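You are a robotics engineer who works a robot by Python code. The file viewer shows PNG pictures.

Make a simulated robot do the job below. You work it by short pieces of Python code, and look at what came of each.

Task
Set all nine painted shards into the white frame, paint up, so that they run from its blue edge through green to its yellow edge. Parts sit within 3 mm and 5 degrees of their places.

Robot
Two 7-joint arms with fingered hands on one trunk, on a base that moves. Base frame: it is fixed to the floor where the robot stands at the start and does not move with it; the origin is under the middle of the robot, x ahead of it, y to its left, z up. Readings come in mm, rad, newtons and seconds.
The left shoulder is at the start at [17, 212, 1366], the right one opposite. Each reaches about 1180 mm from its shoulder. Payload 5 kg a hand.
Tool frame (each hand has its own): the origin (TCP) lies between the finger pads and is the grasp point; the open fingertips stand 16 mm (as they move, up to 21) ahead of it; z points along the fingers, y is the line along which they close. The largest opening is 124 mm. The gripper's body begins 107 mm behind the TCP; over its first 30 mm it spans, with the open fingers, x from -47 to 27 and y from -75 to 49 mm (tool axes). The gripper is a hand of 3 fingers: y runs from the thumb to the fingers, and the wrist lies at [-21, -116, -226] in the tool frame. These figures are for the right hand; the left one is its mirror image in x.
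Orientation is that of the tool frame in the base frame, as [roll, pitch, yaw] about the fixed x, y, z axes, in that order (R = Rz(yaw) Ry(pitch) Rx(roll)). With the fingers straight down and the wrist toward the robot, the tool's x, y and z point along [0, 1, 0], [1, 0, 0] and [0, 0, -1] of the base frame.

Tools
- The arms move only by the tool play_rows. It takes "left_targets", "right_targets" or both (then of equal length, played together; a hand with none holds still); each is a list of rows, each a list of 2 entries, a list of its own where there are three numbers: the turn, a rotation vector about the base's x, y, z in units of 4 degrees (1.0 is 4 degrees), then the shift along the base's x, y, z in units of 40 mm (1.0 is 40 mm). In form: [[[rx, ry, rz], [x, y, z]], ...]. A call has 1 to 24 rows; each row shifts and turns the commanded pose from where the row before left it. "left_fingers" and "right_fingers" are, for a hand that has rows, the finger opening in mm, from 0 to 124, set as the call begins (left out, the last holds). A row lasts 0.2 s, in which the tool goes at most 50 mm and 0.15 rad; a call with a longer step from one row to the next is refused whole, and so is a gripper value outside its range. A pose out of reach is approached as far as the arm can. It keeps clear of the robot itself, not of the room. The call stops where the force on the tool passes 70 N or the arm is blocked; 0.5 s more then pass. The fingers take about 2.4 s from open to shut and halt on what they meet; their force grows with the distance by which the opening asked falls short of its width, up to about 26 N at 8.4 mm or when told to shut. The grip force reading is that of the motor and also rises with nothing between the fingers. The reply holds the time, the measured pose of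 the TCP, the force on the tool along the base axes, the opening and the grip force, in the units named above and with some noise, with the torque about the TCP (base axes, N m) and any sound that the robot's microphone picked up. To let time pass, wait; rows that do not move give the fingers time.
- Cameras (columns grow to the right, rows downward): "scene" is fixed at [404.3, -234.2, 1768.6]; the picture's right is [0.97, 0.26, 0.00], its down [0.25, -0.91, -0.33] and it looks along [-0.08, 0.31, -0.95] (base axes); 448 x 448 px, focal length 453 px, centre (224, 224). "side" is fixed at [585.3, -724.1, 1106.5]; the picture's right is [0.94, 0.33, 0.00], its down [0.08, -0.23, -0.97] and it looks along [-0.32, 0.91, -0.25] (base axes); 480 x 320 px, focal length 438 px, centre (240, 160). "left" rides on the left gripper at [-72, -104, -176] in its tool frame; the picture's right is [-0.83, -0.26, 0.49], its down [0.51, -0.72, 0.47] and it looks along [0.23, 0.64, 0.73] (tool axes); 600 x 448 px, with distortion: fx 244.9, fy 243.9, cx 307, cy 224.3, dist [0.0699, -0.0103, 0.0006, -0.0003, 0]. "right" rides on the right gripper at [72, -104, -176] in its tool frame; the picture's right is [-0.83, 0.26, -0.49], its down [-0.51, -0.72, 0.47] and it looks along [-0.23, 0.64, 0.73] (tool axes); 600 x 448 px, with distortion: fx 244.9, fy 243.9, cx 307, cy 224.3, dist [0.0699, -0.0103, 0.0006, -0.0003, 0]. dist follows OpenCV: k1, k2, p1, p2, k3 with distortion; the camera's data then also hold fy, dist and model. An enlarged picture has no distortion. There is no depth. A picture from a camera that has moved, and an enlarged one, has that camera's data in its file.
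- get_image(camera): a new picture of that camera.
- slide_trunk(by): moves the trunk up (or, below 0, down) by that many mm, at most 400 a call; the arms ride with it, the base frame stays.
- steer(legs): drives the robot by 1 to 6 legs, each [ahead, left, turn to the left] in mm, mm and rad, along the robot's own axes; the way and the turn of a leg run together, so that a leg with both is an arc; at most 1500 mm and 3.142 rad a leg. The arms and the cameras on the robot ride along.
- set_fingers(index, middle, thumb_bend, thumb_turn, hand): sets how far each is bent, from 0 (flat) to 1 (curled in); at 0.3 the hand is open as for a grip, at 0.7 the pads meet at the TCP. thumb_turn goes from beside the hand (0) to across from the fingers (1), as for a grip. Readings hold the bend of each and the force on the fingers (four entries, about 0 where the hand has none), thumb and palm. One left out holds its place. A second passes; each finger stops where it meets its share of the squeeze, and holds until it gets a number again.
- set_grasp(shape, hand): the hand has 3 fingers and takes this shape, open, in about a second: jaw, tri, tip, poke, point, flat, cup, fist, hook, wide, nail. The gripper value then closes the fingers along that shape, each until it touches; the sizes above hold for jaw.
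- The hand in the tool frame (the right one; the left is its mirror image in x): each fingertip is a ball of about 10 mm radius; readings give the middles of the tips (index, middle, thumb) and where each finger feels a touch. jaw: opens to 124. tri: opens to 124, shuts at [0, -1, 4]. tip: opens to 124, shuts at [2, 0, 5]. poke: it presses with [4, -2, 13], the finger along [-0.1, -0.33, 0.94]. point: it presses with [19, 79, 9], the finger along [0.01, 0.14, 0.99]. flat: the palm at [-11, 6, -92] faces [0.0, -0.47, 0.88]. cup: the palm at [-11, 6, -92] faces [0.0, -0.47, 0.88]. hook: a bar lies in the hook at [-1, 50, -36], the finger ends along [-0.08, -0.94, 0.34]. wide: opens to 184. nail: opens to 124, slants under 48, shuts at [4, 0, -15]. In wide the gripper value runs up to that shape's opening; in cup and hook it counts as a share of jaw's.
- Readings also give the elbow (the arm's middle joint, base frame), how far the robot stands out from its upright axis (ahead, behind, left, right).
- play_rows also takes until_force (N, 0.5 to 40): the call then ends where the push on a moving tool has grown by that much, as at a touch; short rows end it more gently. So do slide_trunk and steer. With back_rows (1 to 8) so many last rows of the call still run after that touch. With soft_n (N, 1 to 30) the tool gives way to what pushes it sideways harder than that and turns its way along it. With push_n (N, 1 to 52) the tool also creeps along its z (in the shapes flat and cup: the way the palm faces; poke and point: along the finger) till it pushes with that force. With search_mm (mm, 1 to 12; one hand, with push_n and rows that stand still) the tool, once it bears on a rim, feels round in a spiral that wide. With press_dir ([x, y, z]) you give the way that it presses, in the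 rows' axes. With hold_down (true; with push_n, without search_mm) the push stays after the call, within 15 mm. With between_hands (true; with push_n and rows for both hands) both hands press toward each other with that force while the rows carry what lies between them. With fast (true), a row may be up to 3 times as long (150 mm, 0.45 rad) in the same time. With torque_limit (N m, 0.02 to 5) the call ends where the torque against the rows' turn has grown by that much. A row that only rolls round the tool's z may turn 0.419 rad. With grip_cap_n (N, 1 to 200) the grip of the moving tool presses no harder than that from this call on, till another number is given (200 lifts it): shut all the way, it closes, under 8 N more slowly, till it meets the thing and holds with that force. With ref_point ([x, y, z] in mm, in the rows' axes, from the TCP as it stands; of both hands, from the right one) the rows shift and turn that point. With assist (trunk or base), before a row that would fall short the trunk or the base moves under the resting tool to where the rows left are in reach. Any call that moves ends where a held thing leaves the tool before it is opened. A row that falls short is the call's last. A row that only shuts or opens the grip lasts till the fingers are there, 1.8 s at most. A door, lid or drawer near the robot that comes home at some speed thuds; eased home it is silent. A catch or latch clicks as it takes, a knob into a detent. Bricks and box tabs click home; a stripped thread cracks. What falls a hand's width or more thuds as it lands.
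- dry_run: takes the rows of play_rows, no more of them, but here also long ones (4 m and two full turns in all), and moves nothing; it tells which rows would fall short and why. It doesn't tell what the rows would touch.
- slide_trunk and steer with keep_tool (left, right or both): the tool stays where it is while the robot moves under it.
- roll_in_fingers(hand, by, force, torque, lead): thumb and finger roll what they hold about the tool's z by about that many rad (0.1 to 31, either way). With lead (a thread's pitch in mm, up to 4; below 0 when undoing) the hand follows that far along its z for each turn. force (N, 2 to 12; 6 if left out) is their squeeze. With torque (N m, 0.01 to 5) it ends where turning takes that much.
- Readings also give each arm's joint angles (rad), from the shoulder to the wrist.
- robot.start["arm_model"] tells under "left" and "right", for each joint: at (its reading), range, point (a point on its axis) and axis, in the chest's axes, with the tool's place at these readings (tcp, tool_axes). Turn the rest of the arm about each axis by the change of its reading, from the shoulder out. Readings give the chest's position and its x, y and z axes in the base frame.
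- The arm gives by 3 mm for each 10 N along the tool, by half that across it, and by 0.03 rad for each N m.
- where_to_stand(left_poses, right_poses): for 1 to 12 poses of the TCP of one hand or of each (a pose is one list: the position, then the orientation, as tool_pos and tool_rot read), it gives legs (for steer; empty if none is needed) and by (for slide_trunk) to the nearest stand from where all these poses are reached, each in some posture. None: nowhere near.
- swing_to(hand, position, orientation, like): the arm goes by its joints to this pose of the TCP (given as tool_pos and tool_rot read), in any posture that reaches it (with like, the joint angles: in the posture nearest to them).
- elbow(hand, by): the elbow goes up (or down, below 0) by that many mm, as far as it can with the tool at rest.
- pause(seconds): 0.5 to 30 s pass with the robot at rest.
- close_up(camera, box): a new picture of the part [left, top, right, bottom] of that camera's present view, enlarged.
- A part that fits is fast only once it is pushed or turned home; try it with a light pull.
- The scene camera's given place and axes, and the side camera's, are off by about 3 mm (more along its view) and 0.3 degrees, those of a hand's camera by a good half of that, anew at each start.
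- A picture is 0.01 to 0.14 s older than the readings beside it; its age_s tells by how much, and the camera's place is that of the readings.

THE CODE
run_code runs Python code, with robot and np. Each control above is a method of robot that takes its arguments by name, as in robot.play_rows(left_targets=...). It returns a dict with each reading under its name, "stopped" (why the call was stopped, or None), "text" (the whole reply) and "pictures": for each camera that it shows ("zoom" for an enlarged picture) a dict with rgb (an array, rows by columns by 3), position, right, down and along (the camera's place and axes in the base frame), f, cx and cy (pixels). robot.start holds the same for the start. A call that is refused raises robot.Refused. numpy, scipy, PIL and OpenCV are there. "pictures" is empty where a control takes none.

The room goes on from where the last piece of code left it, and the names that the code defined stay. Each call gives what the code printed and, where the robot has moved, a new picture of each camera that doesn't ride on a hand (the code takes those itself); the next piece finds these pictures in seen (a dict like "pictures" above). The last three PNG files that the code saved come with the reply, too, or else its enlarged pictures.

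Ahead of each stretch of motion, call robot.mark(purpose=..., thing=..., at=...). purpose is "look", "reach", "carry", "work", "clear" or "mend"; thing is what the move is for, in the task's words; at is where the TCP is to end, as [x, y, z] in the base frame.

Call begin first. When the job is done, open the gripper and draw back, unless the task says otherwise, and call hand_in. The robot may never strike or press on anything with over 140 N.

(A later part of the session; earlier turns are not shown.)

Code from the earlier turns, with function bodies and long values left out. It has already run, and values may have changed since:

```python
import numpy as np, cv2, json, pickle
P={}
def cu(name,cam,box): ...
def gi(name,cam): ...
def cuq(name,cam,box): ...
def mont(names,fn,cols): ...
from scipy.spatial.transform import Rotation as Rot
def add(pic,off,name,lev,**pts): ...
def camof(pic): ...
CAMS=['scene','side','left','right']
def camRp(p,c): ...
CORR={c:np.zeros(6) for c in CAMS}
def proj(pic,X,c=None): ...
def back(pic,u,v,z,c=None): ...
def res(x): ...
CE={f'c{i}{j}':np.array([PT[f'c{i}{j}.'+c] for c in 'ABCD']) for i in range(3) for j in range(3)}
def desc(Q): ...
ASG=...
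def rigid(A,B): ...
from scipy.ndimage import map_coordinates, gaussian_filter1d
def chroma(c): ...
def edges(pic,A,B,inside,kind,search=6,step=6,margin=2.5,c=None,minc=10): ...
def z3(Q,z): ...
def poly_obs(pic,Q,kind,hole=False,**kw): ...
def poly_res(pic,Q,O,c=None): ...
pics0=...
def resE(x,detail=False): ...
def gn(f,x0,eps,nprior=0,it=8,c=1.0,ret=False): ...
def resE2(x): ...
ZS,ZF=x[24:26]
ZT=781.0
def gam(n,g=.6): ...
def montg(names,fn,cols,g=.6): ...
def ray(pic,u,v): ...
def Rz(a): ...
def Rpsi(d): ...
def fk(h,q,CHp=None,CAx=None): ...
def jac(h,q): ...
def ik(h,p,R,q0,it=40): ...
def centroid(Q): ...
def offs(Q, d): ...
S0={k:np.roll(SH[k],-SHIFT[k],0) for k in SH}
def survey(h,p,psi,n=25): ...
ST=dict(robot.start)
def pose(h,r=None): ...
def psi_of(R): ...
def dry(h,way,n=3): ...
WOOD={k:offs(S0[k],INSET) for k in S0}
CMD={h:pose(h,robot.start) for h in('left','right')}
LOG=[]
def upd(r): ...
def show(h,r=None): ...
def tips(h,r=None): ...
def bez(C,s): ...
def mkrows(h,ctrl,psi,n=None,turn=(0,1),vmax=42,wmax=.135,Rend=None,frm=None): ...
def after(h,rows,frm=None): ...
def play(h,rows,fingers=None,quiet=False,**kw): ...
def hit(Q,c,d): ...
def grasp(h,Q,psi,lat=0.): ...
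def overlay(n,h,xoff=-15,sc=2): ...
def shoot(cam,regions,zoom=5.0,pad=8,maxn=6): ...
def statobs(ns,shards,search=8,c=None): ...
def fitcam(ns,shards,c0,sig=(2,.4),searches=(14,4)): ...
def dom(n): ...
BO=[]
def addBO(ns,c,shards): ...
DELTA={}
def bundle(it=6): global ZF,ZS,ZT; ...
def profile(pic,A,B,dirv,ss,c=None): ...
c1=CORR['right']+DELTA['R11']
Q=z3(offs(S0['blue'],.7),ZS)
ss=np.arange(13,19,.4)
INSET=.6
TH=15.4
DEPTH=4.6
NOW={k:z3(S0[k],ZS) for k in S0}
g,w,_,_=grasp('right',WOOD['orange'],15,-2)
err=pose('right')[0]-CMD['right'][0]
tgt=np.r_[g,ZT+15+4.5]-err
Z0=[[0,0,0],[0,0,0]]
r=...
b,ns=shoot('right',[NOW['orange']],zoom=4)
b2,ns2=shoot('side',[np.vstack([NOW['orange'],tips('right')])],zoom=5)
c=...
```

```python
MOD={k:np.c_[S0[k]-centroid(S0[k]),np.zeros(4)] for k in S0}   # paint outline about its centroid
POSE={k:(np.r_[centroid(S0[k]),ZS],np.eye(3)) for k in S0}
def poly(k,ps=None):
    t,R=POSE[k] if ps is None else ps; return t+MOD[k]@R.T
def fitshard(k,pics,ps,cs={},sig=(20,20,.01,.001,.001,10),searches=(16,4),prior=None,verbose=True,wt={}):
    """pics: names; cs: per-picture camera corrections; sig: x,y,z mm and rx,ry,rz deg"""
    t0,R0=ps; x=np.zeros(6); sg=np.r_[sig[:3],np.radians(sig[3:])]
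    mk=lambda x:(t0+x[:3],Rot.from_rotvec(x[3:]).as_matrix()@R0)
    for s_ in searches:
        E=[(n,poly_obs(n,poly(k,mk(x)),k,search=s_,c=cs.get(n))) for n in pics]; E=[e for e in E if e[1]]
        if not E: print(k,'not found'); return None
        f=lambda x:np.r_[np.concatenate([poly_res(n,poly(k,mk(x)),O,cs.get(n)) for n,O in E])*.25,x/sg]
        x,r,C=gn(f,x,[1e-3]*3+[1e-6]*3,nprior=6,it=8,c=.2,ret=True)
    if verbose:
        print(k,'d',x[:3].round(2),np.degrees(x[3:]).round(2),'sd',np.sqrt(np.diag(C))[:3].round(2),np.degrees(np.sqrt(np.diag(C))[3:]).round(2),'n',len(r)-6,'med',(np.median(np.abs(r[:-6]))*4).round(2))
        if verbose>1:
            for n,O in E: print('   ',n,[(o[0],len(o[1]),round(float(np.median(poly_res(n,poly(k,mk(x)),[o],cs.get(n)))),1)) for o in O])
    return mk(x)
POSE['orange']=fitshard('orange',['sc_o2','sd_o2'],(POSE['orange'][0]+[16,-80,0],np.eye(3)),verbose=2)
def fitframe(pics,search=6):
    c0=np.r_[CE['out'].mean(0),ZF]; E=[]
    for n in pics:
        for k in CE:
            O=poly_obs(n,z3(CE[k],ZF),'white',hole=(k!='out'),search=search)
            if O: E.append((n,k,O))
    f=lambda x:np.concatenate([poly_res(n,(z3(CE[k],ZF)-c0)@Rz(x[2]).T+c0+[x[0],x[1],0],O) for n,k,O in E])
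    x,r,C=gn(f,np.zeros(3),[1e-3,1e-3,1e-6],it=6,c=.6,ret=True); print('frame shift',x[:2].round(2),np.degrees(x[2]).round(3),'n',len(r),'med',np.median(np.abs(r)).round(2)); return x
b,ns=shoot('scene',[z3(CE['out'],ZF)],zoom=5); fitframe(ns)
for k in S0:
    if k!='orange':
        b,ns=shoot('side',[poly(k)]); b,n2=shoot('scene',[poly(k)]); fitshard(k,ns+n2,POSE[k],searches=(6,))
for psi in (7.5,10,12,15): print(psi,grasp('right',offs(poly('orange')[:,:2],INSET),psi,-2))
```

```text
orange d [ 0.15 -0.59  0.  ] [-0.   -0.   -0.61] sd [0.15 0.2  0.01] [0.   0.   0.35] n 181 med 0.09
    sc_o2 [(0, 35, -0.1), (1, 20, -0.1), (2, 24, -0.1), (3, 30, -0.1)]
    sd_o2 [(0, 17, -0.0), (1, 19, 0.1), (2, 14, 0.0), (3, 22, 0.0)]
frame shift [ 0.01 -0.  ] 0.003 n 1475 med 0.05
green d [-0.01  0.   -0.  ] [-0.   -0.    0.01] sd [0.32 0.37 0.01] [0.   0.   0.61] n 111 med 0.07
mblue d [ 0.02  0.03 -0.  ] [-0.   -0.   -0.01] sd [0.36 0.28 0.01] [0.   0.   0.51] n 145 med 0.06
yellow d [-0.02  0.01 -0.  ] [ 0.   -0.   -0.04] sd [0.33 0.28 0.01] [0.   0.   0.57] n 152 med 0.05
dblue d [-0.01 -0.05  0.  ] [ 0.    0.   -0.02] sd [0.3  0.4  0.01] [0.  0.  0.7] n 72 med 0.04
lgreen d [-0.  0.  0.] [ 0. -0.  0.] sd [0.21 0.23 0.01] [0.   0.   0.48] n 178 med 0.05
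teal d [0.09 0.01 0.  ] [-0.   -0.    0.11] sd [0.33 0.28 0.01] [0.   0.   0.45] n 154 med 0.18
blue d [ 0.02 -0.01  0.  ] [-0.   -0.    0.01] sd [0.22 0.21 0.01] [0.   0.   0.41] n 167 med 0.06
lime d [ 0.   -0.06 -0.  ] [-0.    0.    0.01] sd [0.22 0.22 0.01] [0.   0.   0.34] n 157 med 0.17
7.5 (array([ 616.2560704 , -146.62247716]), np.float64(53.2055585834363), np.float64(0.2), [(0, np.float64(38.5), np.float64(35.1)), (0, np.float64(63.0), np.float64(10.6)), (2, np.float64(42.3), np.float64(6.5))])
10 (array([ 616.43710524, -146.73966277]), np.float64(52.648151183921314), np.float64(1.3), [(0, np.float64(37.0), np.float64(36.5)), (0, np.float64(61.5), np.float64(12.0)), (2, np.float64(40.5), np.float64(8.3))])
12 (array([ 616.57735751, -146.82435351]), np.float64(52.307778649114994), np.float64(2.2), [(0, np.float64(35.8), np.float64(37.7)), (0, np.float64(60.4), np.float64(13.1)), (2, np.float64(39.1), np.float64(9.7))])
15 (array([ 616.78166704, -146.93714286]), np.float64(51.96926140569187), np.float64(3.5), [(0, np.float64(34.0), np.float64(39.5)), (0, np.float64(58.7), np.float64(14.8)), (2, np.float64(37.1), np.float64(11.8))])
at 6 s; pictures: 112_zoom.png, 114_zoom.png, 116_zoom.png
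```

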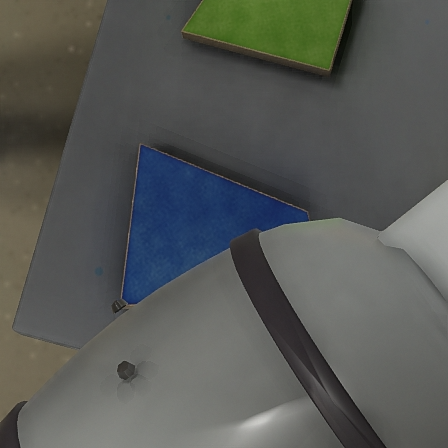

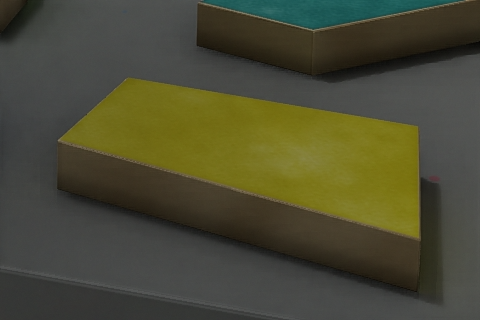

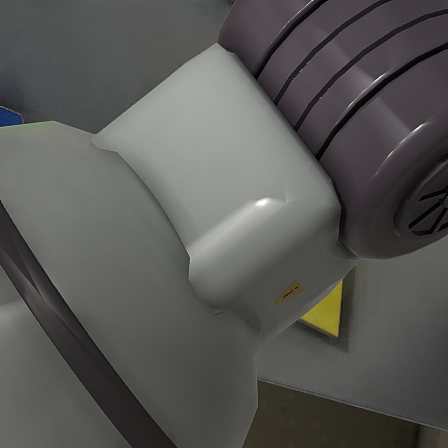

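```python
g,w,_,_=grasp('right',offs(poly('orange')[:,:2],INSET),12,-2.5)
p0=CMD['right'][0]; tgt=np.r_[g,ZT+14.5+4.5]
robot.mark(purpose='mend',thing='orange shard',at=[float(v) for v in tgt])
rows=mkrows('right',[p0+[0,0,45],(p0+tgt)/2+[0,0,45],tgt+[0,0,45],tgt+[0,0,20]],12,vmax=18)
r=play('right',rows,fingers=w+14); print(len(rows),tips('right').round(1))
b,ns=shoot('right',[poly('orange')],zoom=4); b2,ns2=shoot('side',[np.vstack([poly('orange'),tips('right')])],zoom=4.5)
ps=fitshard('orange',ns2,POSE['orange']); fitshard('orange',ns,POSE['orange'])
montg(ns+ns2,'m.png',2,.7)
```

```text
right t 8.0 stop None pos [ 617.9 -147.8  823.5] psi 12.22 tilt [-0.18  0.14] F [-0.1, -0.8, -0.6] gap 65.8 grip 0.1 [0.0, 0.1, 0.0, 0.1, 0.1, 0.0] 
   tips [[8.4, 43.0, 5.0], [-15.7, 42.5, 3.5], [-0.5, -44.6, 3.6]] q [0.583, 0.698, -0.778, 1.925, 0.396, -1.161, 0.667] elbow [189.5, -500.5, 1022.4] chest [-2.1, 0.9, 1369.0] [-1.6, -0.8, -0.003]
8 [[ 658.1 -130.5  818.4]
 [ 662.7 -154.1  819.8]
 [ 574.4 -157.7  820. ]]
orange d [-0.    0.08 -0.  ] [-0.   -0.   -0.02] sd [0.21 0.32 0.01] [0.   0.   0.52] n 90 med 0.12
orange d [ 0.82  1.01 -0.  ] [0.   0.   0.01] sd [0.14 0.2  0.01] [0.   0.   0.34] n 109 med 0.04
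at 8 s; pictures: scene, side, m.png
```

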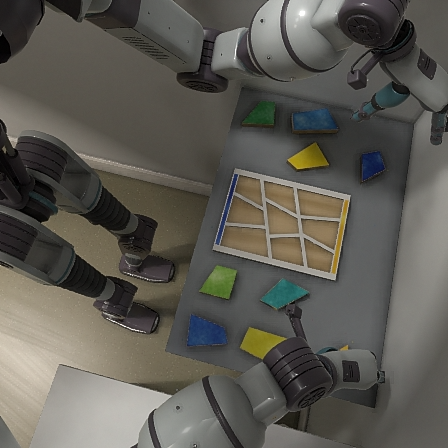

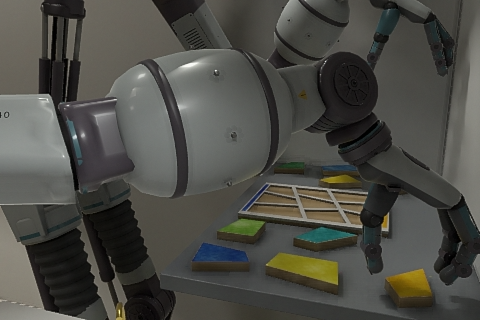

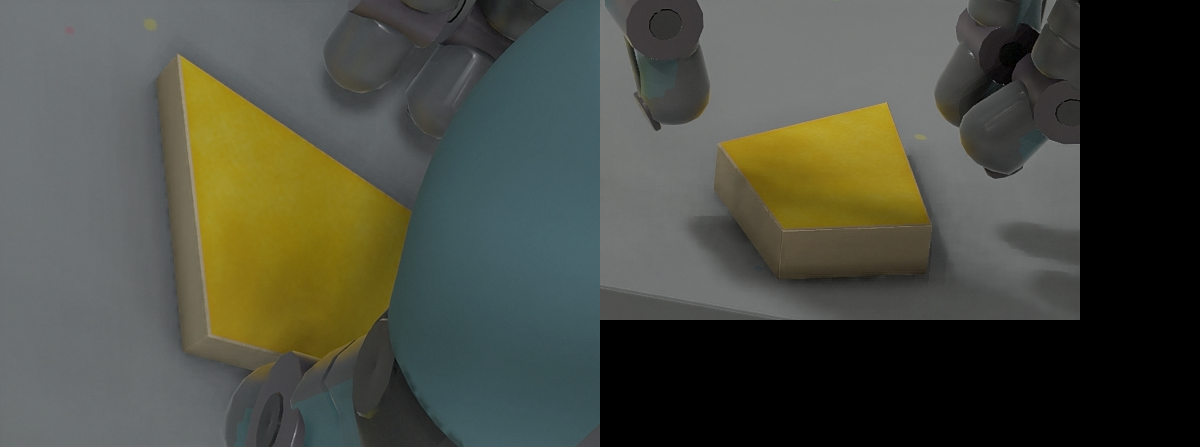

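```python
err=pose('right')[0]-CMD['right'][0]; print(err)
t2=tgt+[.5,.5,.3]-err*.7
r=play('right',mkrows('right',[t2],12,vmax=15)); print(tips('right').round(1))
b2,ns2=shoot('side',[np.vstack([poly('orange'),tips('right')])],zoom=4.5)
ps=fitshard('orange',ns2,POSE['orange'])
if ps is not None and np.linalg.norm(ps[0]-POSE['orange'][0])<1.5 and not r['stopped']:
    r=play('right',[Z0],fingers=w-4,grip_cap_n=6); print(tips('right').round(1),[l for l in r['text'].split('\n') if l.startswith('right') or not l.startswith('left')])
b,ns=shoot('right',[poly('orange')],zoom=4); b3,ns3=shoot('side',[np.vstack([poly('orange'),tips('right')])],zoom=4.5)
fitshard('orange',ns3,POSE['orange'],sig=(20,20,5,5,5,10),verbose=2); fitshard('orange',ns,POSE['orange'],verbose=2)
montg(ns+ns2+ns3,'m.png',2,.7)
```

```text
[ 1.19295922 -0.49204122  1.91575534]
right t 8.8 stop None pos [ 617.6 -147.5  800.6] psi 12.33 tilt [-0.16  0.02] F [0.2, -0.2, 0.3] gap 65.8 grip 0.1 [0.0, 0.1, 0.0, 0.0, 0.0, 0.0] 
   tips [[8.4, 43.0, 5.0], [-15.7, 42.5, 3.5], [-0.5, -44.6, 3.6]] q [0.564, 0.684, -0.785, 1.888, 0.372, -1.122, 0.663] elbow [186.4, -494.4, 1016.2] chest [-2.1, 0.7, 1369.0] [-1.6, -0.8, -0.003]
[[ 657.8 -130.1  795.5]
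 [ 662.5 -153.8  797. ]
 [ 574.1 -157.5  797.1]]
orange d [ 0.01  0.05 -0.  ] [-0.   -0.   -0.02] sd [0.21 0.32 0.01] [0.   0.   0.52] n 90 med 0.1
right t 10.1 stop None pos [ 617.4 -147.5  800.6] psi 12.22 tilt [-0.18  0.14] F [-0.5, 0.7, -0.5] gap 50.7 grip 6.3 [4.2, 0.6, 0.0, 0.0, 4.6, 0.0] 
   tips [[8.7, 34.0, 4.9], [-15.5, 33.8, 4.3], [-0.1, -34.5, 2.6]] q [0.564, 0.684, -0.785, 1.888, 0.37, -1.124, 0.665] elbow [186.4, -494.4, 1016.2] chest [-2.1, 0.8, 1369.1] [-1.6, -0.8, -0.003]
[[ 648.8 -131.8  795.6]
 [ 653.7 -155.5  796.2]
 [ 583.7 -154.9  798.1]] ['time: 10.1', 'right_tool_pos: [617.4, -147.5, 800.6]', 'right_tool_rot: [-3.139, -0.003, 1.784]', 'right_force: [-0.5, 0.7, -0.5]', 'right_mean force: [-0.2, 0.01, -0.13]', 'right_torque: [0.01, -0.03, -0.02]', 'right_finger_gap: 50.7', 'right_finger_force: 6.3', 'right_shape: jaw', 'right_bend: [0.54, 0.55, 0.53, 1.0]', 'right_finger forces: [4.2, 0.6, 0.0, 0.0, 4.6, 0.0]', 'right_fingertips: [[8.7, 34.0, 4.9], [-15.5, 33.8, 4.3], [-0.1, -34.5, 2.6]]', 'right_touch: [[9.1, 27.0, 5.4], [-14.7, 25.4, 4.5], [2.1, -26.5, 4.9]]', 'right_joint angles: [0.564, 0.684, -0.785, 1.888, 0.37, -1.124, 0.665]', 'right_elbow: [186.4, -494.4, 1016.2]', "right joints allow a turn about the tool's z of: [2.269, -3.84]", 'trunk travel left (down, up): [-549.0, 15.0]', 'robot x, y, heading: [-1.6, -0.8, -0.003]', 'stands out: [702.0, 260.0, 466.0, 590.0]', 'chest position: [-2.1, 0.8, 1369.1]', 'chest axes: [[0.9837, 0.0, -0.1796], [0.0, 1.0, 0.0], [0.1796, 0.0, 0.9837]]']
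orange d [-0.61  0.54  0.17] [0.78 0.05 1.33] sd [0.48 5.82 3.1 ] [0.56 0.71 0.55] n 86 med 0.06
    sd_35_0 [(0, 22, -0.1), (1, 24, 0.0), (2, 14, 0.0), (3, 26, -0.0)]
orange d [ 0.1  -0.41  0.  ] [0.   0.   0.93] sd [0.21 0.23 0.01] [0.   0.   0.36] n 90 med 0.19
    R34_0 [(0, 40, -0.0), (3, 50, 0.0)]
at 10 s; pictures: scene, side, m.png
```

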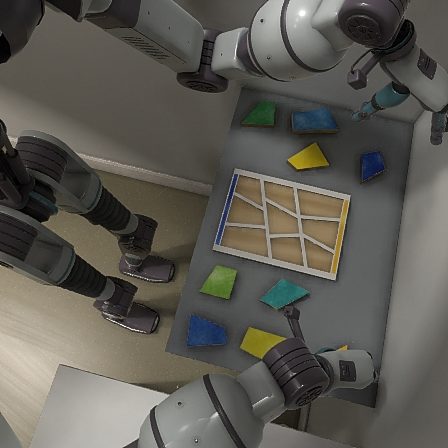

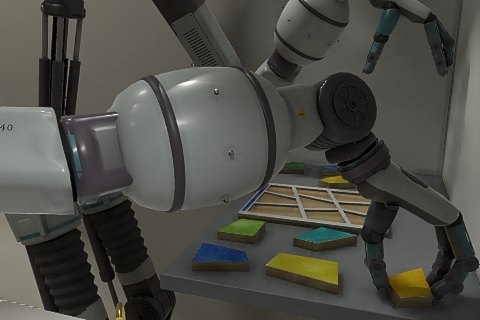

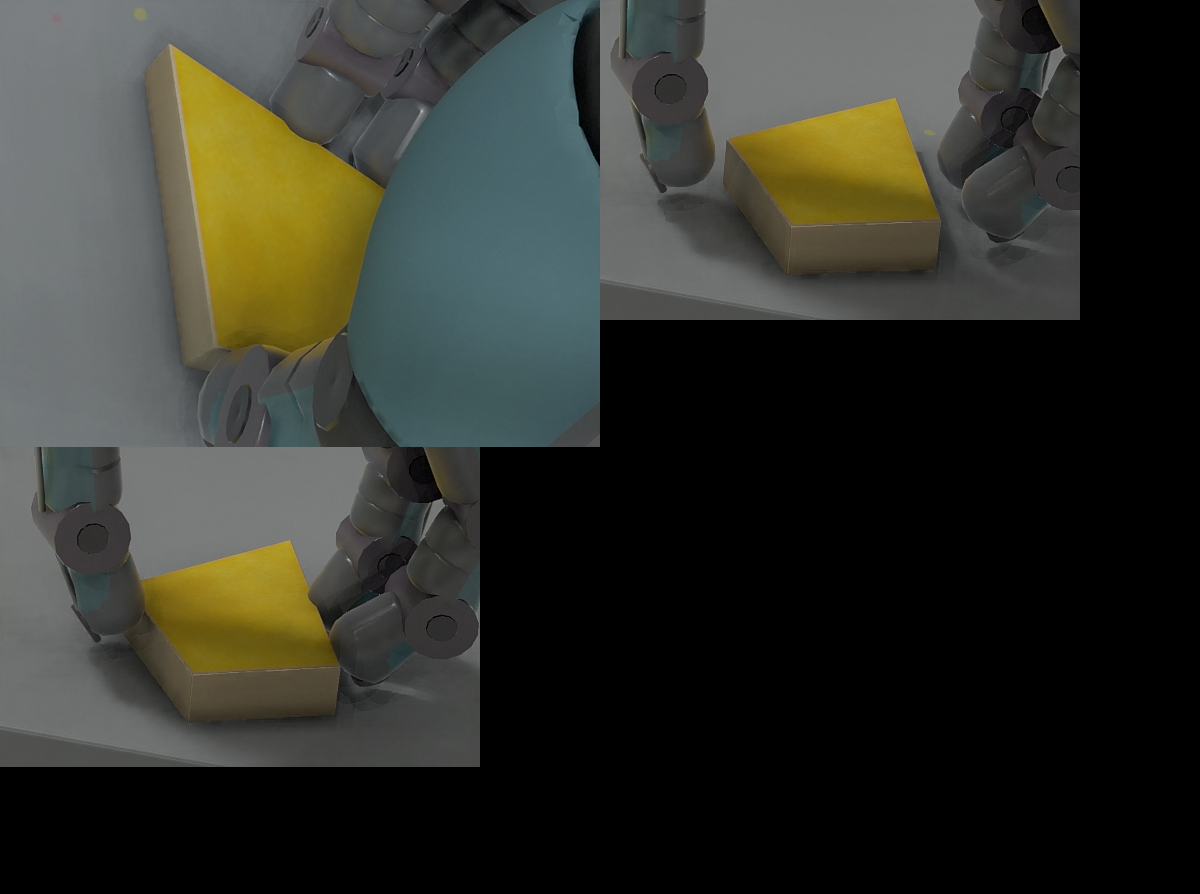

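```python
POSE['orange']=fitshard('orange',ns3,POSE['orange'])
def goal(k):
    c=CE[ASG[k]]; best=None
    for d in np.arange(1.2,1.8,.02):
        A=offs(MOD[k][:,:2],d); th,R,t=rigid(A,c); e=np.abs(A@R.T+t-c).sum()
        if best is None or e<best[0]: best=(e,th,t)
    return np.r_[best[2],ZF-DEPTH+TH],Rz(best[1])
def toolfor(h,k,hover,level=True):
    """commanded tool pose that brings shard k (at POSE) over its goal, its underside hover mm over the ribs"""
    t,R=POSE[k]; tg,Rg=goal(k); tg=tg+[0,0,DEPTH+hover]
    D=Rg@R.T
    if not level: D=Rz(np.arctan2(D[1,0]-D[0,1],D[0,0]+D[1,1]))
    pm,Rm=pose(h); return tg+D@(pm-t),D@Rm
def unwrap(h,R,near): 
    a=psi_of(R); return a+360*round((near-a)/360)
pt,Rt=toolfor('right','orange',7); print(pt,psi_of(Rt))
INH={'orange':(pose('right')[1].T@(POSE['orange'][0]-pose('right')[0]),pose('right')[1].T@POSE['orange'][1])}
p0=CMD['right'][0]
robot.mark(purpose='carry',thing='orange shard',at=[float(v) for v in pt-[0,0,11]])
rows=mkrows('right',[p0+[0,0,70],pt+[0,-10,65],pt],psi_of(Rt),turn=(.08,.9),vmax=32); print(len(rows),robot.dry_run(right_targets=rows)['text'])
r=play('right',rows)
def predicted(h,k):
    p,R=pose(h); return p+R@INH[k][0],R@INH[k][1]
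def look(h,k,verbose=1,pic='m.png',others=('side','scene')):
    ps=predicted(h,k); Q=poly(k,ps); cell=z3(CE[ASG[k]],ZF)
    b,n1=shoot(h,[np.vstack([Q,cell])],zoom=3.6,pad=12,maxn=2)
    R_,t_=camRp(P[b],CORR[h]); X=np.vstack([z3(CE[c],ZF) for c in CE if c!='out']); X=X[(X-t_)@R_[:,2]>60]; u=proj(b,X); X=X[(u[:,0]>0)&(u[:,0]<600)&(u[:,1]>0)&(u[:,1]<448)]
    _,n2=shoot(h,[X],zoom=3.6,maxn=4)
    stat={j:poly(j) for j in DONE}
    c,n_,m_=fitcam(n1+n2,stat,CORR[h],sig=(1.5,.25),searches=(12,4))
    R1_,t1=camRp(P[b],c); off=t_+R_@R1_.T@(Q.mean(0)-t1)-Q.mean(0)
    print('cam',(c-CORR[h])[:3].round(2),np.degrees((c-CORR[h])[3:]).round(2),'n',n_,'med',round(m_,2),'robot-model',off.round(2))
    n3=[]
    for cam in others: n3+=shoot(cam,[Q],zoom=5.5,maxn=1)[1]
    ps=(ps[0]-off,ps[1]); cs={n:c for n in n1}
    new=fitshard(k,n1+n3,ps,cs,sig=(4,4,3,4,4,5),searches=(24,8,3),verbose=verbose)
    POSE[k]=new; report(k); p,R=pose(h); INH[k]=(R.T@(new[0]+off-p),R.T@new[1])
    if pic:
        ims=[]
        for n in n1+n3:
            im=gam(n,.7).copy()
            for Z,col in((poly(k),(255,0,0)),(cell,(0,255,255))):
                for u in proj(n,Z,cs.get(n)): cv2.circle(im,tuple((u*16-8).astype(int)),40,col,1,cv2.LINE_AA,4)
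            P['tmp%d'%len(ims)]={'rgb':im}; ims.append('tmp%d'%len(ims))
        montg(ims,pic,2,1)
    return n1,n2,n3,c
def report(k):
    t,R=POSE[k]; tg,Rg=goal(k); w=np.degrees(Rot.from_matrix(R@Rg.T).as_rotvec())
    B=t+np.c_[offs(MOD[k][:,:2],INSET),np.full(4,-TH)]@R.T; c=CE[ASG[k]]; gaps=[]
    for i in range(4):
        e=c[(i+1)%4]-c[i]; n=np.array([-e[1],e[0]])/np.linalg.norm(e); gaps.append(round(float(((c[i]-B[:,:2])@n).min()),2))
    print(k,'off goal',(t-tg).round(2),'rot',w.round(2),'gaps',gaps,'underside over ribs',(B[:,2]-ZF).round(1))
    return t-tg,w,gaps,B[:,2]-ZF
DONE=[]
L_=look('right','orange',2)
```

```text
orange d [-0.53  0.31  0.  ] [0.   0.   1.12] sd [0.25 0.42 0.01] [0.   0.   0.66] n 85 med 0.42
[540.60245913  70.75158463 819.67708024] 78.82989994148154
12 every row is in reach
right fingertips at the last pose, as now bent (base frame): [[539.0, 106.0, 815.0], [564.0, 101.0, 816.0], [534.0, 36.0, 817.0]]
right t 13.0 stop None pos [540.9  71.9 819.9] psi 78.85 tilt [-0.14 -0.42] F [0.8, 0.1, -0.7] gap 50.3 grip 6.1 [4.0, 0.7, 0.1, 0.0, 4.7, 0.0] 
   tips [[8.7, 34.0, 4.9], [-15.5, 33.8, 4.3], [-0.1, -34.5, 2.6]] q [0.857, 0.51, -1.117, 1.782, 1.04, -1.044, -0.368] elbow [301.9, -418.2, 1035.4] chest [-2.1, 0.6, 1369.0] [-1.6, -0.8, -0.003]
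cam [-0.14 -1.02  0.11] [ 0.02 -0.07 -0.  ] n 1871 med 0.08 robot-model [ 0.68 -0.93 -0.23]
orange d [ 0.4  -2.01  0.31] [ 0.31  1.52 -0.21] sd [0.25 0.41 0.35] [0.55 0.72 0.48] n 155 med 0.06
    R36_0 [(0, 35, 0.0), (3, 45, 0.1)]
    sd_38_0 [(0, 19, -0.1), (1, 7, 0.7), (2, 15, -0.1), (3, 6, -0.0)]
    sc_39_0 [(0, 13, 0.0), (3, 15, -0.0)]
orange off goal [1.000e-02 6.000e-02 1.236e+01] rot [ 0.01  1.47 -0.19] gaps [0.67, 1.03, 0.71, 0.34] underside over ribs [8.8 7.  6.9 8.2]
at 13 s; pictures: scene, side, m.png
```

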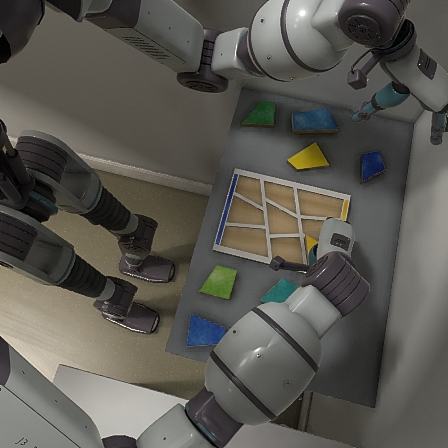

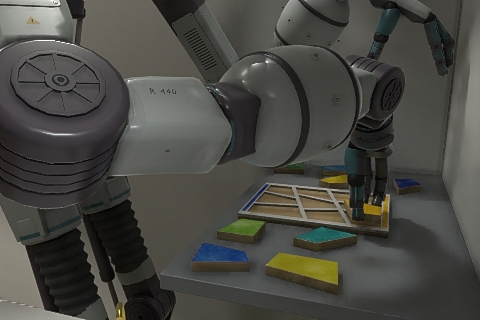

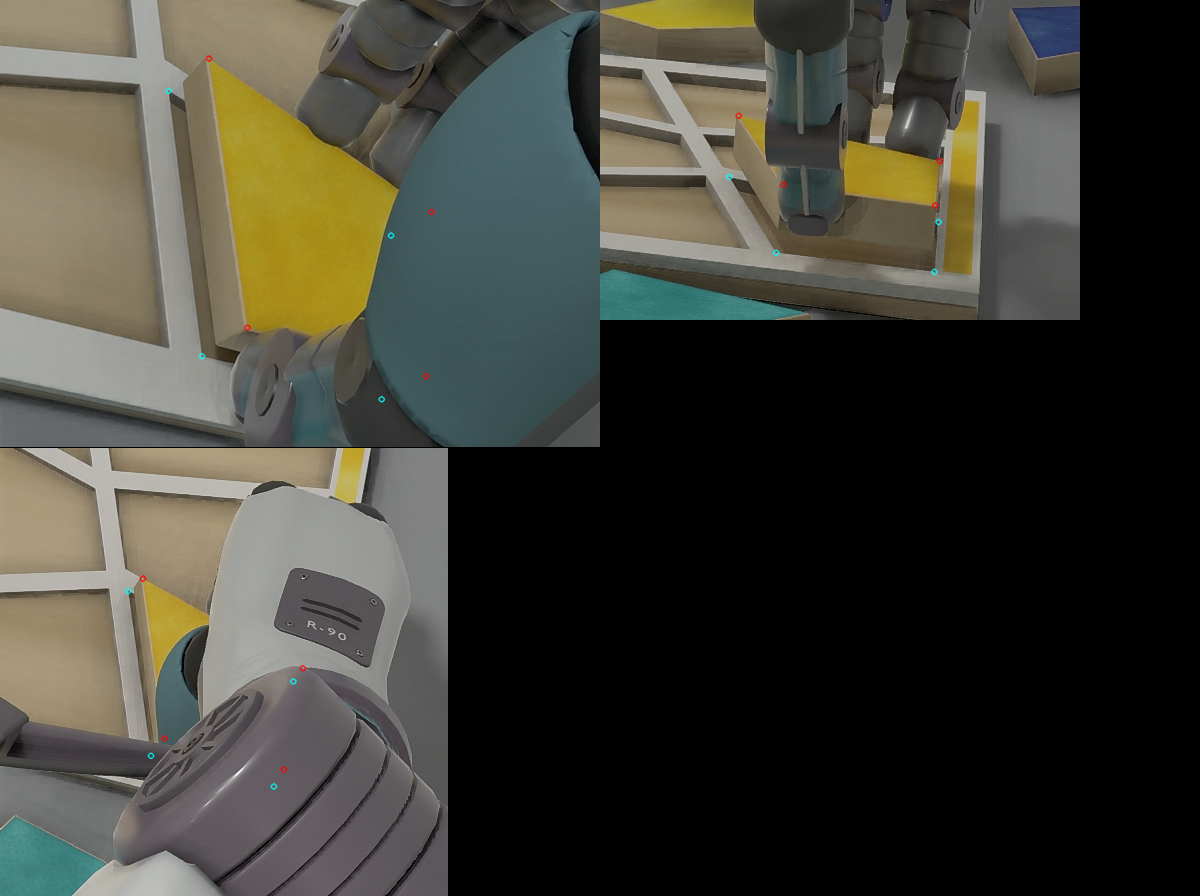

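```python
def relrows(h,pt,Rt,fr):
    """rows that move the measured pose to (pt,Rt); fr: list of (lateral share, vertical share) reached after each row"""
    pm,Rm=pose(h); d=pt-pm; w=Rot.from_matrix(Rt@Rm.T).as_rotvec(); rows=[]; a0=b0=0
    for a,b in fr:
        rows.append([(np.degrees(w)*(a-a0)/4).tolist(),(np.r_[d[:2]*(a-a0),d[2]*(b-b0)]/40).tolist()]); a0,b0=a,b
    return rows
pt,Rt=toolfor('right','orange',-3.2)
rows=relrows('right',pt,Rt,[(.7,.25),(1,.5),(1,.7),(1,.87),(1,1)])
r=play('right',rows,until_force=3)
L_=look('right','orange',2)
```

```text
!! stopped in row 5 (right hand): the force on the tool changed by as much as was asked; the commanded pose now lies on the row's line, as far along as the tool got ['time: 14.8', "right joints allow a turn about the tool's z of: [2.793, -3.142]", 'trunk travel left (down, up): [-549.0, 15.0]', 'robot x, y, heading: [-1.6, -0.8, -0.003]', 'stands out: [689.0, 260.0, 466.0, 507.0]', 'chest position: [-2.0, 0.8, 1368.9]', 'chest axes: [[0.9836, 0.0, -0.1802], [0.0, 1.0, 0.0], [0.1802, 0.0, 0.9836]]', "stopped in row 5 (right hand): the force on the tool changed by as much as was asked; the commanded pose now lies on the row's line, as far along as the tool got"]
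right t 14.8 stop stopped in row 5 (right hand): the force on the tool changed by as much as was asked; the commanded pose now lies on the row's line, as far along as the tool got pos [541.   72.1 809.7] psi 78.86 tilt [ 1.4  -0.01] F [0.3, -0.5, 0.7] gap 50.3 grip 6.4 [3.9, 0.7, 0.0, 0.1, 5.2, 0.0] 
   tips [[8.7, 34.0, 4.9], [-15.5, 33.8, 4.3], [-0.1, -34.5, 2.6]] q [0.838, 0.513, -1.121, 1.778, 1.011, -1.009, -0.38] elbow [294.0, -418.4, 1031.5] chest [-2.0, 0.8, 1368.9] [-1.6, -0.8, -0.003]
cam [ 0.36 -0.39 -1.59] [ 0.02 -0.03  0.09] n 1886 med 0.08 robot-model [ 0.6   0.52 -1.45]
orange d [-0.05  1.47 -2.22] [ 0.1   0.2  -0.08] sd [0.25 0.43 0.36] [0.55 0.72 0.48] n 150 med 0.08
    R40_0 [(0, 36, 0.0), (3, 45, 0.1)]
    sd_42_0 [(0, 19, 0.0), (1, 7, 0.2), (2, 15, -0.1), (3, 5, -0.1)]
    sc_43_0 [(0, 10, -0.2), (3, 13, -0.0)]
orange off goal [0.21 0.29 1.14] rot [ 0.52  0.13 -0.25] gaps [0.13, 0.45, 1.03, 0.96] underside over ribs [-3.1 -3.4 -3.8 -3.7]
at 15 s; pictures: scene, side, m.png
```

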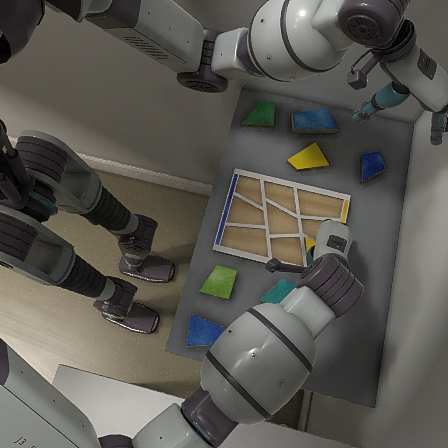

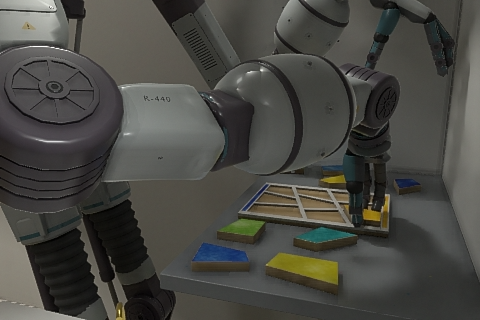

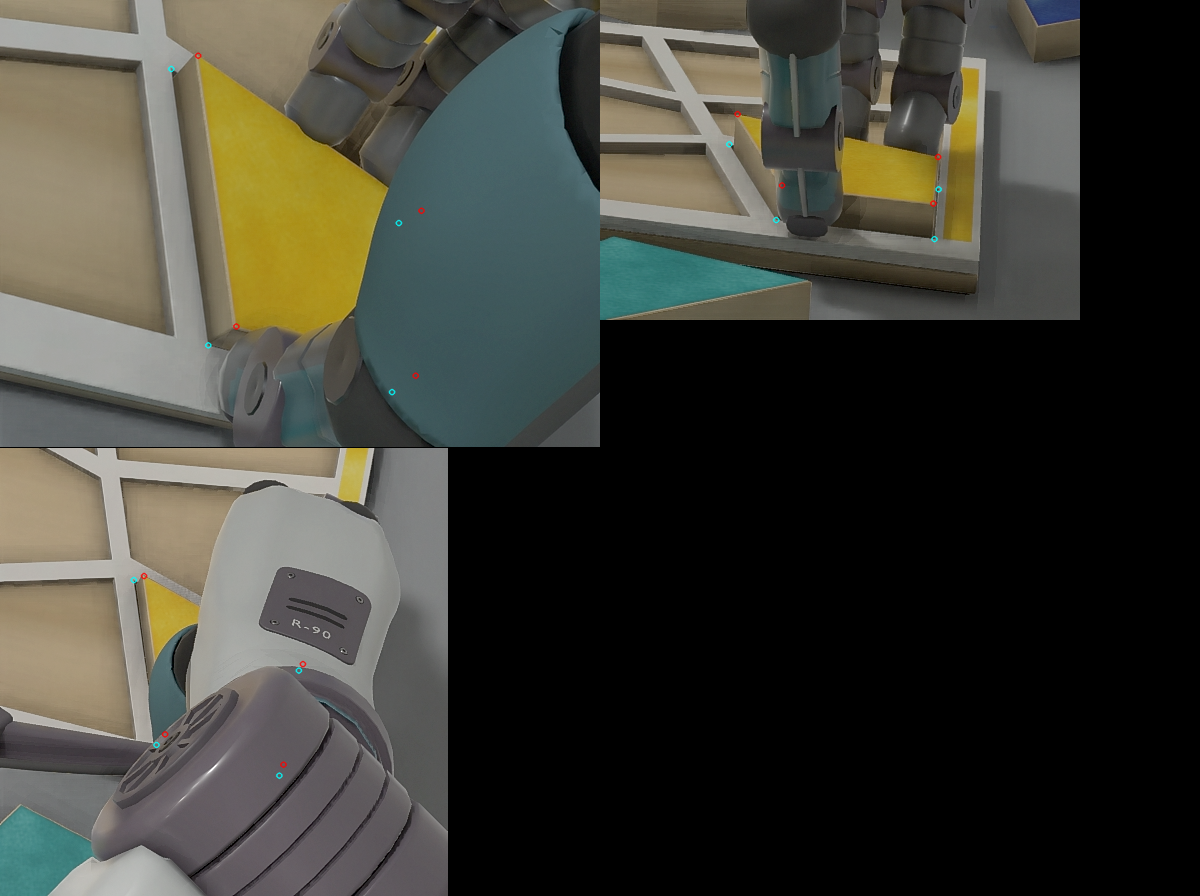

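```python
def woodxy(k): return offs(poly(k)[:,:2],INSET)
def pdist(Q,p):
    d=[]; ins=True
    for i in range(4):
        e=Q[(i+1)%4]-Q[i]; s=np.clip((p-Q[i])@e/(e@e),0,1); d.append(np.linalg.norm(Q[i]+s*e-p)); ins&=(np.array([-e[1],e[0]])@(p-Q[i])<0)
    return -min(d) if ins else min(d)
def clearance(h,g,psi,gap,k):
    a=np.radians(psi); y=np.array([np.cos(a),np.sin(a)]); xx=np.array([-y[1],y[0]])*(1 if h=='right' else -1); hh=gap/2+10
    pts={'i':g+8.5*xx+hh*y,'m':g-15.5*xx+hh*y,'t':g-(hh+1)*y,'iD':g+8.5*xx+(hh+15)*y,'mD':g-15.5*xx+(hh+15)*y}
    return {n:min((round(pdist(woodxy(j),p)-10,1),j) for j in S0 if j!=k) for n,p in pts.items()}
for psi in (171,174,177,180):
    for lat in (0,-2): 
        g,w,dd,info=grasp('right',woodxy('lime'),psi,lat); print(psi,lat,g.round(1),round(w,1),dd,[(a,float(b),float(c)) for a,b,c in info])
g,w,dd,info=grasp('right',woodxy('lime'),174,0); print(clearance('right',g,174,w+12,'lime'))
GZ=ZT+15.2+4.5
tgt=np.r_[g,GZ]; p0=CMD['right'][0]
robot.mark(purpose='clear',thing='orange shard',at=[float(v) for v in p0+[0,0,40]])
r=play('right',[Z0],fingers=60,quiet=True)
rows=mkrows('right',[p0+[0,0,75],tgt+[0,20,95],tgt+[0,0,24]],174,turn=(.12,.92)); d=robot.dry_run(right_targets=rows); print(len(rows),d['text'])
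if 'every row' in d['text']:
    robot.mark(purpose='reach',thing='lime shard',at=[float(v) for v in tgt])
    r=play('right',rows,fingers=w+12); print(r['stands out'],tips('right').round(1))
def check(k,cams=('scene','side'),extra=[],cs={},verbose=1):
    ns=list(extra)
    for cam in cams: ns+=shoot(cam,[poly(k)],zoom=5.5,maxn=1)[1]
    ps=fitshard(k,ns,POSE[k],cs,sig=(4,4,4,5,5,5),searches=(16,4),verbose=verbose)
    if ps is not None: POSE[k]=ps; report(k)
    return ns
ns=check('orange'); DONE.append('orange')
b,n1=shoot('right',[poly('lime')],zoom=3.2,maxn=1); b,n2=shoot('side',[np.vstack([poly('lime'),tips('right')])],zoom=4,maxn=1)
fitshard('lime',n1,POSE['lime']); fitshard('lime',n2,POSE['lime'])
montg(n1+n2+ns,'m.png',2,.7)
```

```text
171 0 [ 475.5 -147. ] 100.8 0.9 [(1, 14.0, 33.3), (1, 38.5, 8.7), (3, 40.4, 25.0)]
171 -2 [ 475.6 -145. ] 100.1 0.9 [(1, 16.0, 31.3), (1, 40.5, 6.7), (3, 38.4, 27.1)]
174 0 [ 475.1 -147. ] 99.9 2.2 [(1, 10.7, 36.6), (1, 35.3, 12.0), (3, 37.3, 28.2)]
174 -2 [ 475.1 -145. ] 99.3 2.2 [(1, 12.7, 34.6), (1, 37.3, 10.0), (3, 35.2, 30.2)]
177 0 [ 474.7 -147.1] 99.5 3.5 [(1, 7.3, 39.9), (1, 32.1, 15.2), (3, 34.2, 31.3)]
177 -2 [ 474.7 -145.1] 98.8 3.5 [(1, 9.3, 37.9), (1, 34.1, 13.1), (3, 32.2, 33.3)]
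180 0 [ 474.2 -147.3] 99.4 4.8 [(1, 3.9, 43.4), (1, 28.8, 18.4), (3, 31.2, 34.3)]
180 -2 [ 474.3 -145.3] 98.7 4.8 [(1, 5.9, 41.3), (1, 30.9, 16.3), (3, 29.2, 36.3)]
{'i': (np.float64(6.2), 'blue'), 'm': (np.float64(19.8), 'blue'), 't': (np.float64(100.0), 'teal'), 'iD': (np.float64(-6.2), 'blue'), 'mD': (np.float64(7.4), 'blue')}
16 every row is in reach
right fingertips at the last pose, as now bent (base frame): [[436.0, -153.0, 821.0], [438.0, -129.0, 822.0], [516.0, -153.0, 823.0]]
right t 19.8 stop None pos [ 476.5 -147.4  827.1] psi 174.03 tilt [0.27 0.03] F [0.5, 0.4, 0.7] gap 110.1 grip 0.0 [0.0, 0.0, 0.1, 0.0, 0.0, 0.1] 
   tips [[9.3, 65.4, 5.4], [-15.3, 65.3, 4.5], [0.1, -66.3, 3.8]] q [1.052, 0.677, -1.295, 1.705, 1.59, -1.758, -2.03] elbow [327.3, -484.6, 1119.8] chest [-2.3, 0.7, 1369.3] [-1.6, -0.8, -0.003]
[689.0, 260.0, 466.0, 574.0] [[ 410.5 -149.8  821.4]
 [ 413.2 -125.4  822.3]
 [ 542.4 -154.4  823.6]]
orange d [-0.    0.27 -0.7 ] [-0.56 -0.08  0.12] sd [0.23 0.3  0.29] [0.47 0.95 0.6 ] n 148 med 0.06
orange off goal [0.21 0.56 0.44] rot [-0.04  0.05 -0.14] gaps [0.1, 0.46, 1.22, 1.06] underside over ribs [-4.2 -4.2 -4.2 -4.1]
lime d [ 1.41 -0.61 -0.  ] [-0.   -0.   -0.05] sd [0.24 0.16 0.01] [0.   0.   0.27] n 106 med 0.12
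lime d [ 0.05 -0.04 -0.  ] [-0.   -0.   -0.01] sd [0.33 0.32 0.01] [0.   0.   0.54] n 114 med 0.18
at 20 s; pictures: scene, side, m.png
```

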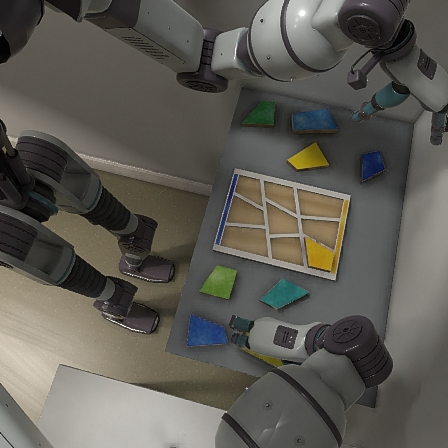

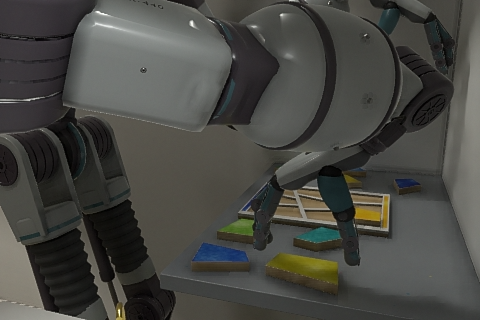

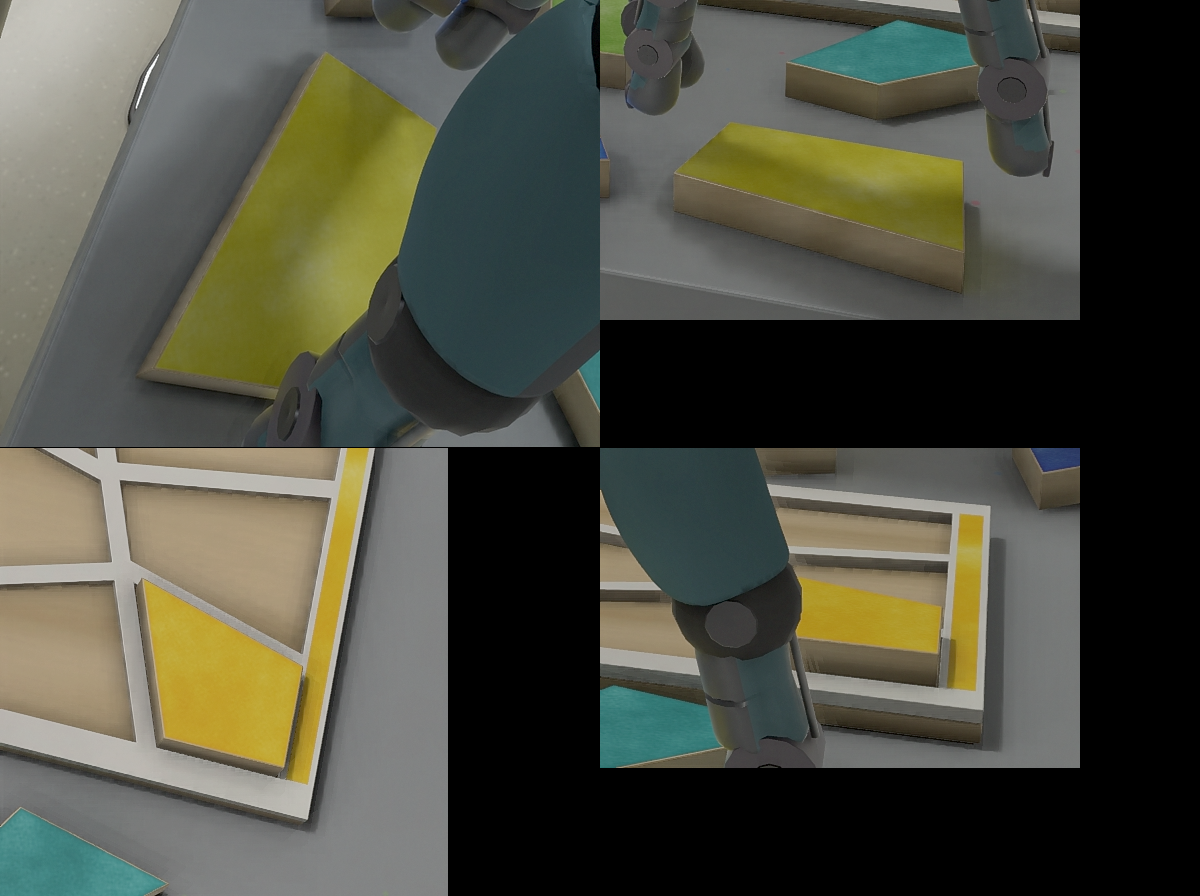

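```python
DEPTH=4.4; TH=15.55
OFF=np.array([1.0,0.3,0.])   # robot frame minus model
def pick(h,k,g,psi,w,hz=15.2,cap=6,side=True):
    pm,Rm=pose(h); tz=np.mean([t[2] for t in ST[h+'_fingertips']])
    tgt=np.r_[g,ZT+hz+tz]+OFF
    r=play(h,relrows(h,tgt,Rpsi(psi),[(.7,.25),(1,.6),(1,.87),(1,1)]),quiet=True); print('down',pose(h)[0]-tgt,r[h+'_force'],tips(h).round(1).tolist())
    if r['stopped']: return False
    b,n=shoot(h,[poly(k)],zoom=3.2,maxn=1); ps=fitshard(k,n,POSE[k])
    if ps is None or np.linalg.norm(ps[0]-POSE[k][0])>3.5: print('shard is not where it was'); montg(n+[b],'m.png',2,.7); return False
    r=play(h,[Z0],fingers=w-5,grip_cap_n=cap); print(r.get(h+'_touch'))
    b,n1=shoot(h,[poly(k)],zoom=3.2,maxn=1); p2=fitshard(k,n1,ps)
    f=r[h+'_finger forces']
    if p2 is None or f[4]<2 or abs(r[h+'_finger_gap']-w)>6: print('no hold'); montg(n1+[b],'m.png',2,.7); return False
    POSE[k]=(POSE[k][0]+p2[0]-ps[0],p2[1]@ps[1].T@POSE[k][1]); p,R=pose(h); INH[k]=(R.T@(POSE[k][0]+OFF-p),R.T@POSE[k][1])
    return True
def predicted(h,k):
    p,R=pose(h); return p+R@INH[k][0]-OFF,R@INH[k][1]
def toolfor(h,k,hover,level=True):
    t,R=POSE[k]; tg,Rg=goal(k); tg=tg+[0,0,DEPTH+hover]; D=Rg@R.T
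    if not level: D=Rz(np.arctan2(D[1,0]-D[0,1],D[0,0]+D[1,1]))
    pm,Rm=pose(h); return OFF+tg+D@(pm-OFF-t),D@Rm
def look(h,k,verbose=2,pic='m.png',others=('side','scene')):
    ps=predicted(h,k); Q=poly(k,ps); cell=z3(CE[ASG[k]],ZF)
    b,n1=shoot(h,[np.vstack([Q,cell])],zoom=3.6,pad=12,maxn=2)
    R_,t_=camRp(P[b],CORR[h]); X=np.vstack([z3(CE[c],ZF) for c in CE]); X=X[(X-t_)@R_[:,2]>60]; u=proj(b,X); X=X[(u[:,0]>-60)&(u[:,0]<660)&(u[:,1]>0)&(u[:,1]<500)]
    _,n2=shoot(h,[X],zoom=3.6,maxn=6)
    c,n_,m_=fitcam(n1+n2,{j:poly(j) for j in DONE},CORR[h],sig=(1.5,.25),searches=(12,4))
    R1_,t1=camRp(P[b],c); off=t_+R_@R1_.T@(Q.mean(0)-t1)-Q.mean(0)
    print('cam n',n_,'med',round(m_,2),'robot-model',off.round(2))
    n3=[]
    for cam in others: n3+=shoot(cam,[Q],zoom=5.5,maxn=1)[1]
    cs={n:c for n in n1}
    new=fitshard(k,n1+n3,ps,cs,sig=(4,4,3,4,4,5),searches=(24,8,3),verbose=verbose)
    POSE[k]=new; report(k); p,R=pose(h); INH[k]=(R.T@(new[0]+OFF-p),R.T@new[1])
    if pic:
        ims=[]
        for n in n1+n3:
            im=gam(n,.7).copy()
            for Z,col in((poly(k),(255,0,0)),(cell,(0,255,255))):
                for u in proj(n,Z,cs.get(n)): cv2.circle(im,tuple((u*16-8).astype(int)),40,col,1,cv2.LINE_AA,4)
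            P['tmp%d'%len(ims)]={'rgb':im}; ims.append('tmp%d'%len(ims))
        montg(ims,pic,2,1)
    return n1,n2,n3,c
def carry(h,k,near,up=(70,65),hover=6,turn=(.08,.9),via=None,vmax=36):
    pt,Rt=toolfor(h,k,hover,level=False); a=unwrap(h,Rt,near); p0=CMD[h][0]
    robot.mark(purpose='carry',thing=NAME[k]+' shard',at=[float(v) for v in pt-[0,0,hover+3]])
    rows=mkrows(h,[p0+[0,0,up[0]]]+([] if via is None else via)+[pt+[0,0,up[1]],pt],a,turn=turn,vmax=vmax)
    d=robot.dry_run(**{h+'_targets':rows[:24]}); print(len(rows),a,d['text'].split('\n')[0])
    if 'every row' not in d['text']: return False
    r=play(h,rows); print(r['stands out']); return not r['stopped']
NAME={'orange':'orange-yellow','lime':'lime','dblue':'dark blue','blue':'blue','mblue':'light blue','teal':'teal','green':'green','lgreen':'light green','yellow':'yellow'}
if pick('right','lime',g,174,w):
    if carry('right','lime',6,up=(75,70)): L_=look('right','lime')
```

```text
down [-0.99031657 -1.78149132 -0.75091133] [-0.3, -0.2, 0.1] [[409.1, -150.9, 796.4], [411.8, -126.4, 797.3], [541.0, -155.6, 797.6]]
lime d [ 1.36 -0.53 -0.  ] [-0. -0.  0.] sd [0.26 0.15 0.01] [0.   0.   0.25] n 98 med 0.13
right t 22.2 stop None pos [ 476.5 -149.1  803.1] psi 173.97 tilt [-0.1  -0.05] F [-0.2, 0.5, 1.4] gap 97.9 grip 5.8 [3.7, 1.8, 0.1, 0.0, 5.0, 0.1] 
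   tips [[8.4, 59.1, 4.5], [-16.1, 56.4, 5.0], [0.2, -59.2, 4.5]] q [1.031, 0.663, -1.307, 1.665, 1.569, -1.742, -2.061] elbow [321.9, -478.6, 1108.0] chest [-3.9, -0.8, 1370.3] [-1.6, -0.8, -0.003]
[[8.0, 51.7, 7.2], [-15.0, 49.0, 6.8], [1.3, -49.9, 6.0]]
lime d [-0.66  0.13 -0.  ] [-0.   -0.   -0.06] sd [0.28 0.15 0.01] [0.   0.   0.26] n 93 med 0.13
25 5.883309983898882 every row is in reach
!! stopped in row 3 (right hand): the held thing left the tool; the commanded pose is now the measured one ['time: 23.2', "right joints allow a turn about the tool's z of: [4.712, -1.571]", 'trunk travel left (down, up): [-549.0, 15.0]', 'robot x, y, heading: [-1.6, -0.8, -0.003]', 'stands out: [689.0, 260.0, 466.0, 566.0]', 'chest position: [-2.3, -0.6, 1369.4]', 'chest axes: [[0.9837, 0.0, -0.1798], [0.0001, 1.0, 0.0005], [0.1798, -0.0005, 0.9837]]', 'stopped in row 3 (right hand): the held thing left the tool; the commanded pose is now the measured one']
right t 23.2 stop stopped in row 3 (right hand): the held thing left the tool; the commanded pose is now the measured one pos [ 477.4 -133.5  826.3] psi 171.22 tilt [-0.05 -0.11] F [-0.1, -0.1, 0.6] gap 93.4 grip 0.1 [0.0, 0.0, 0.1, 0.0, 0.1, 0.0] 
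   tips [[9.1, 56.5, 4.7], [-16.1, 56.4, 5.0], [-0.2, -57.7, 4.1]] q [1.056, 0.658, -1.295, 1.693, 1.602, -1.738, -1.979] elbow [330.4, -478.2, 1116.4] chest [-2.3, -0.6, 1369.4] [-1.6, -0.8, -0.003]
[689.0, 260.0, 466.0, 566.0]
at 23 s; pictures: scene, side, 173_zoom.png, 176_zoom.png
```

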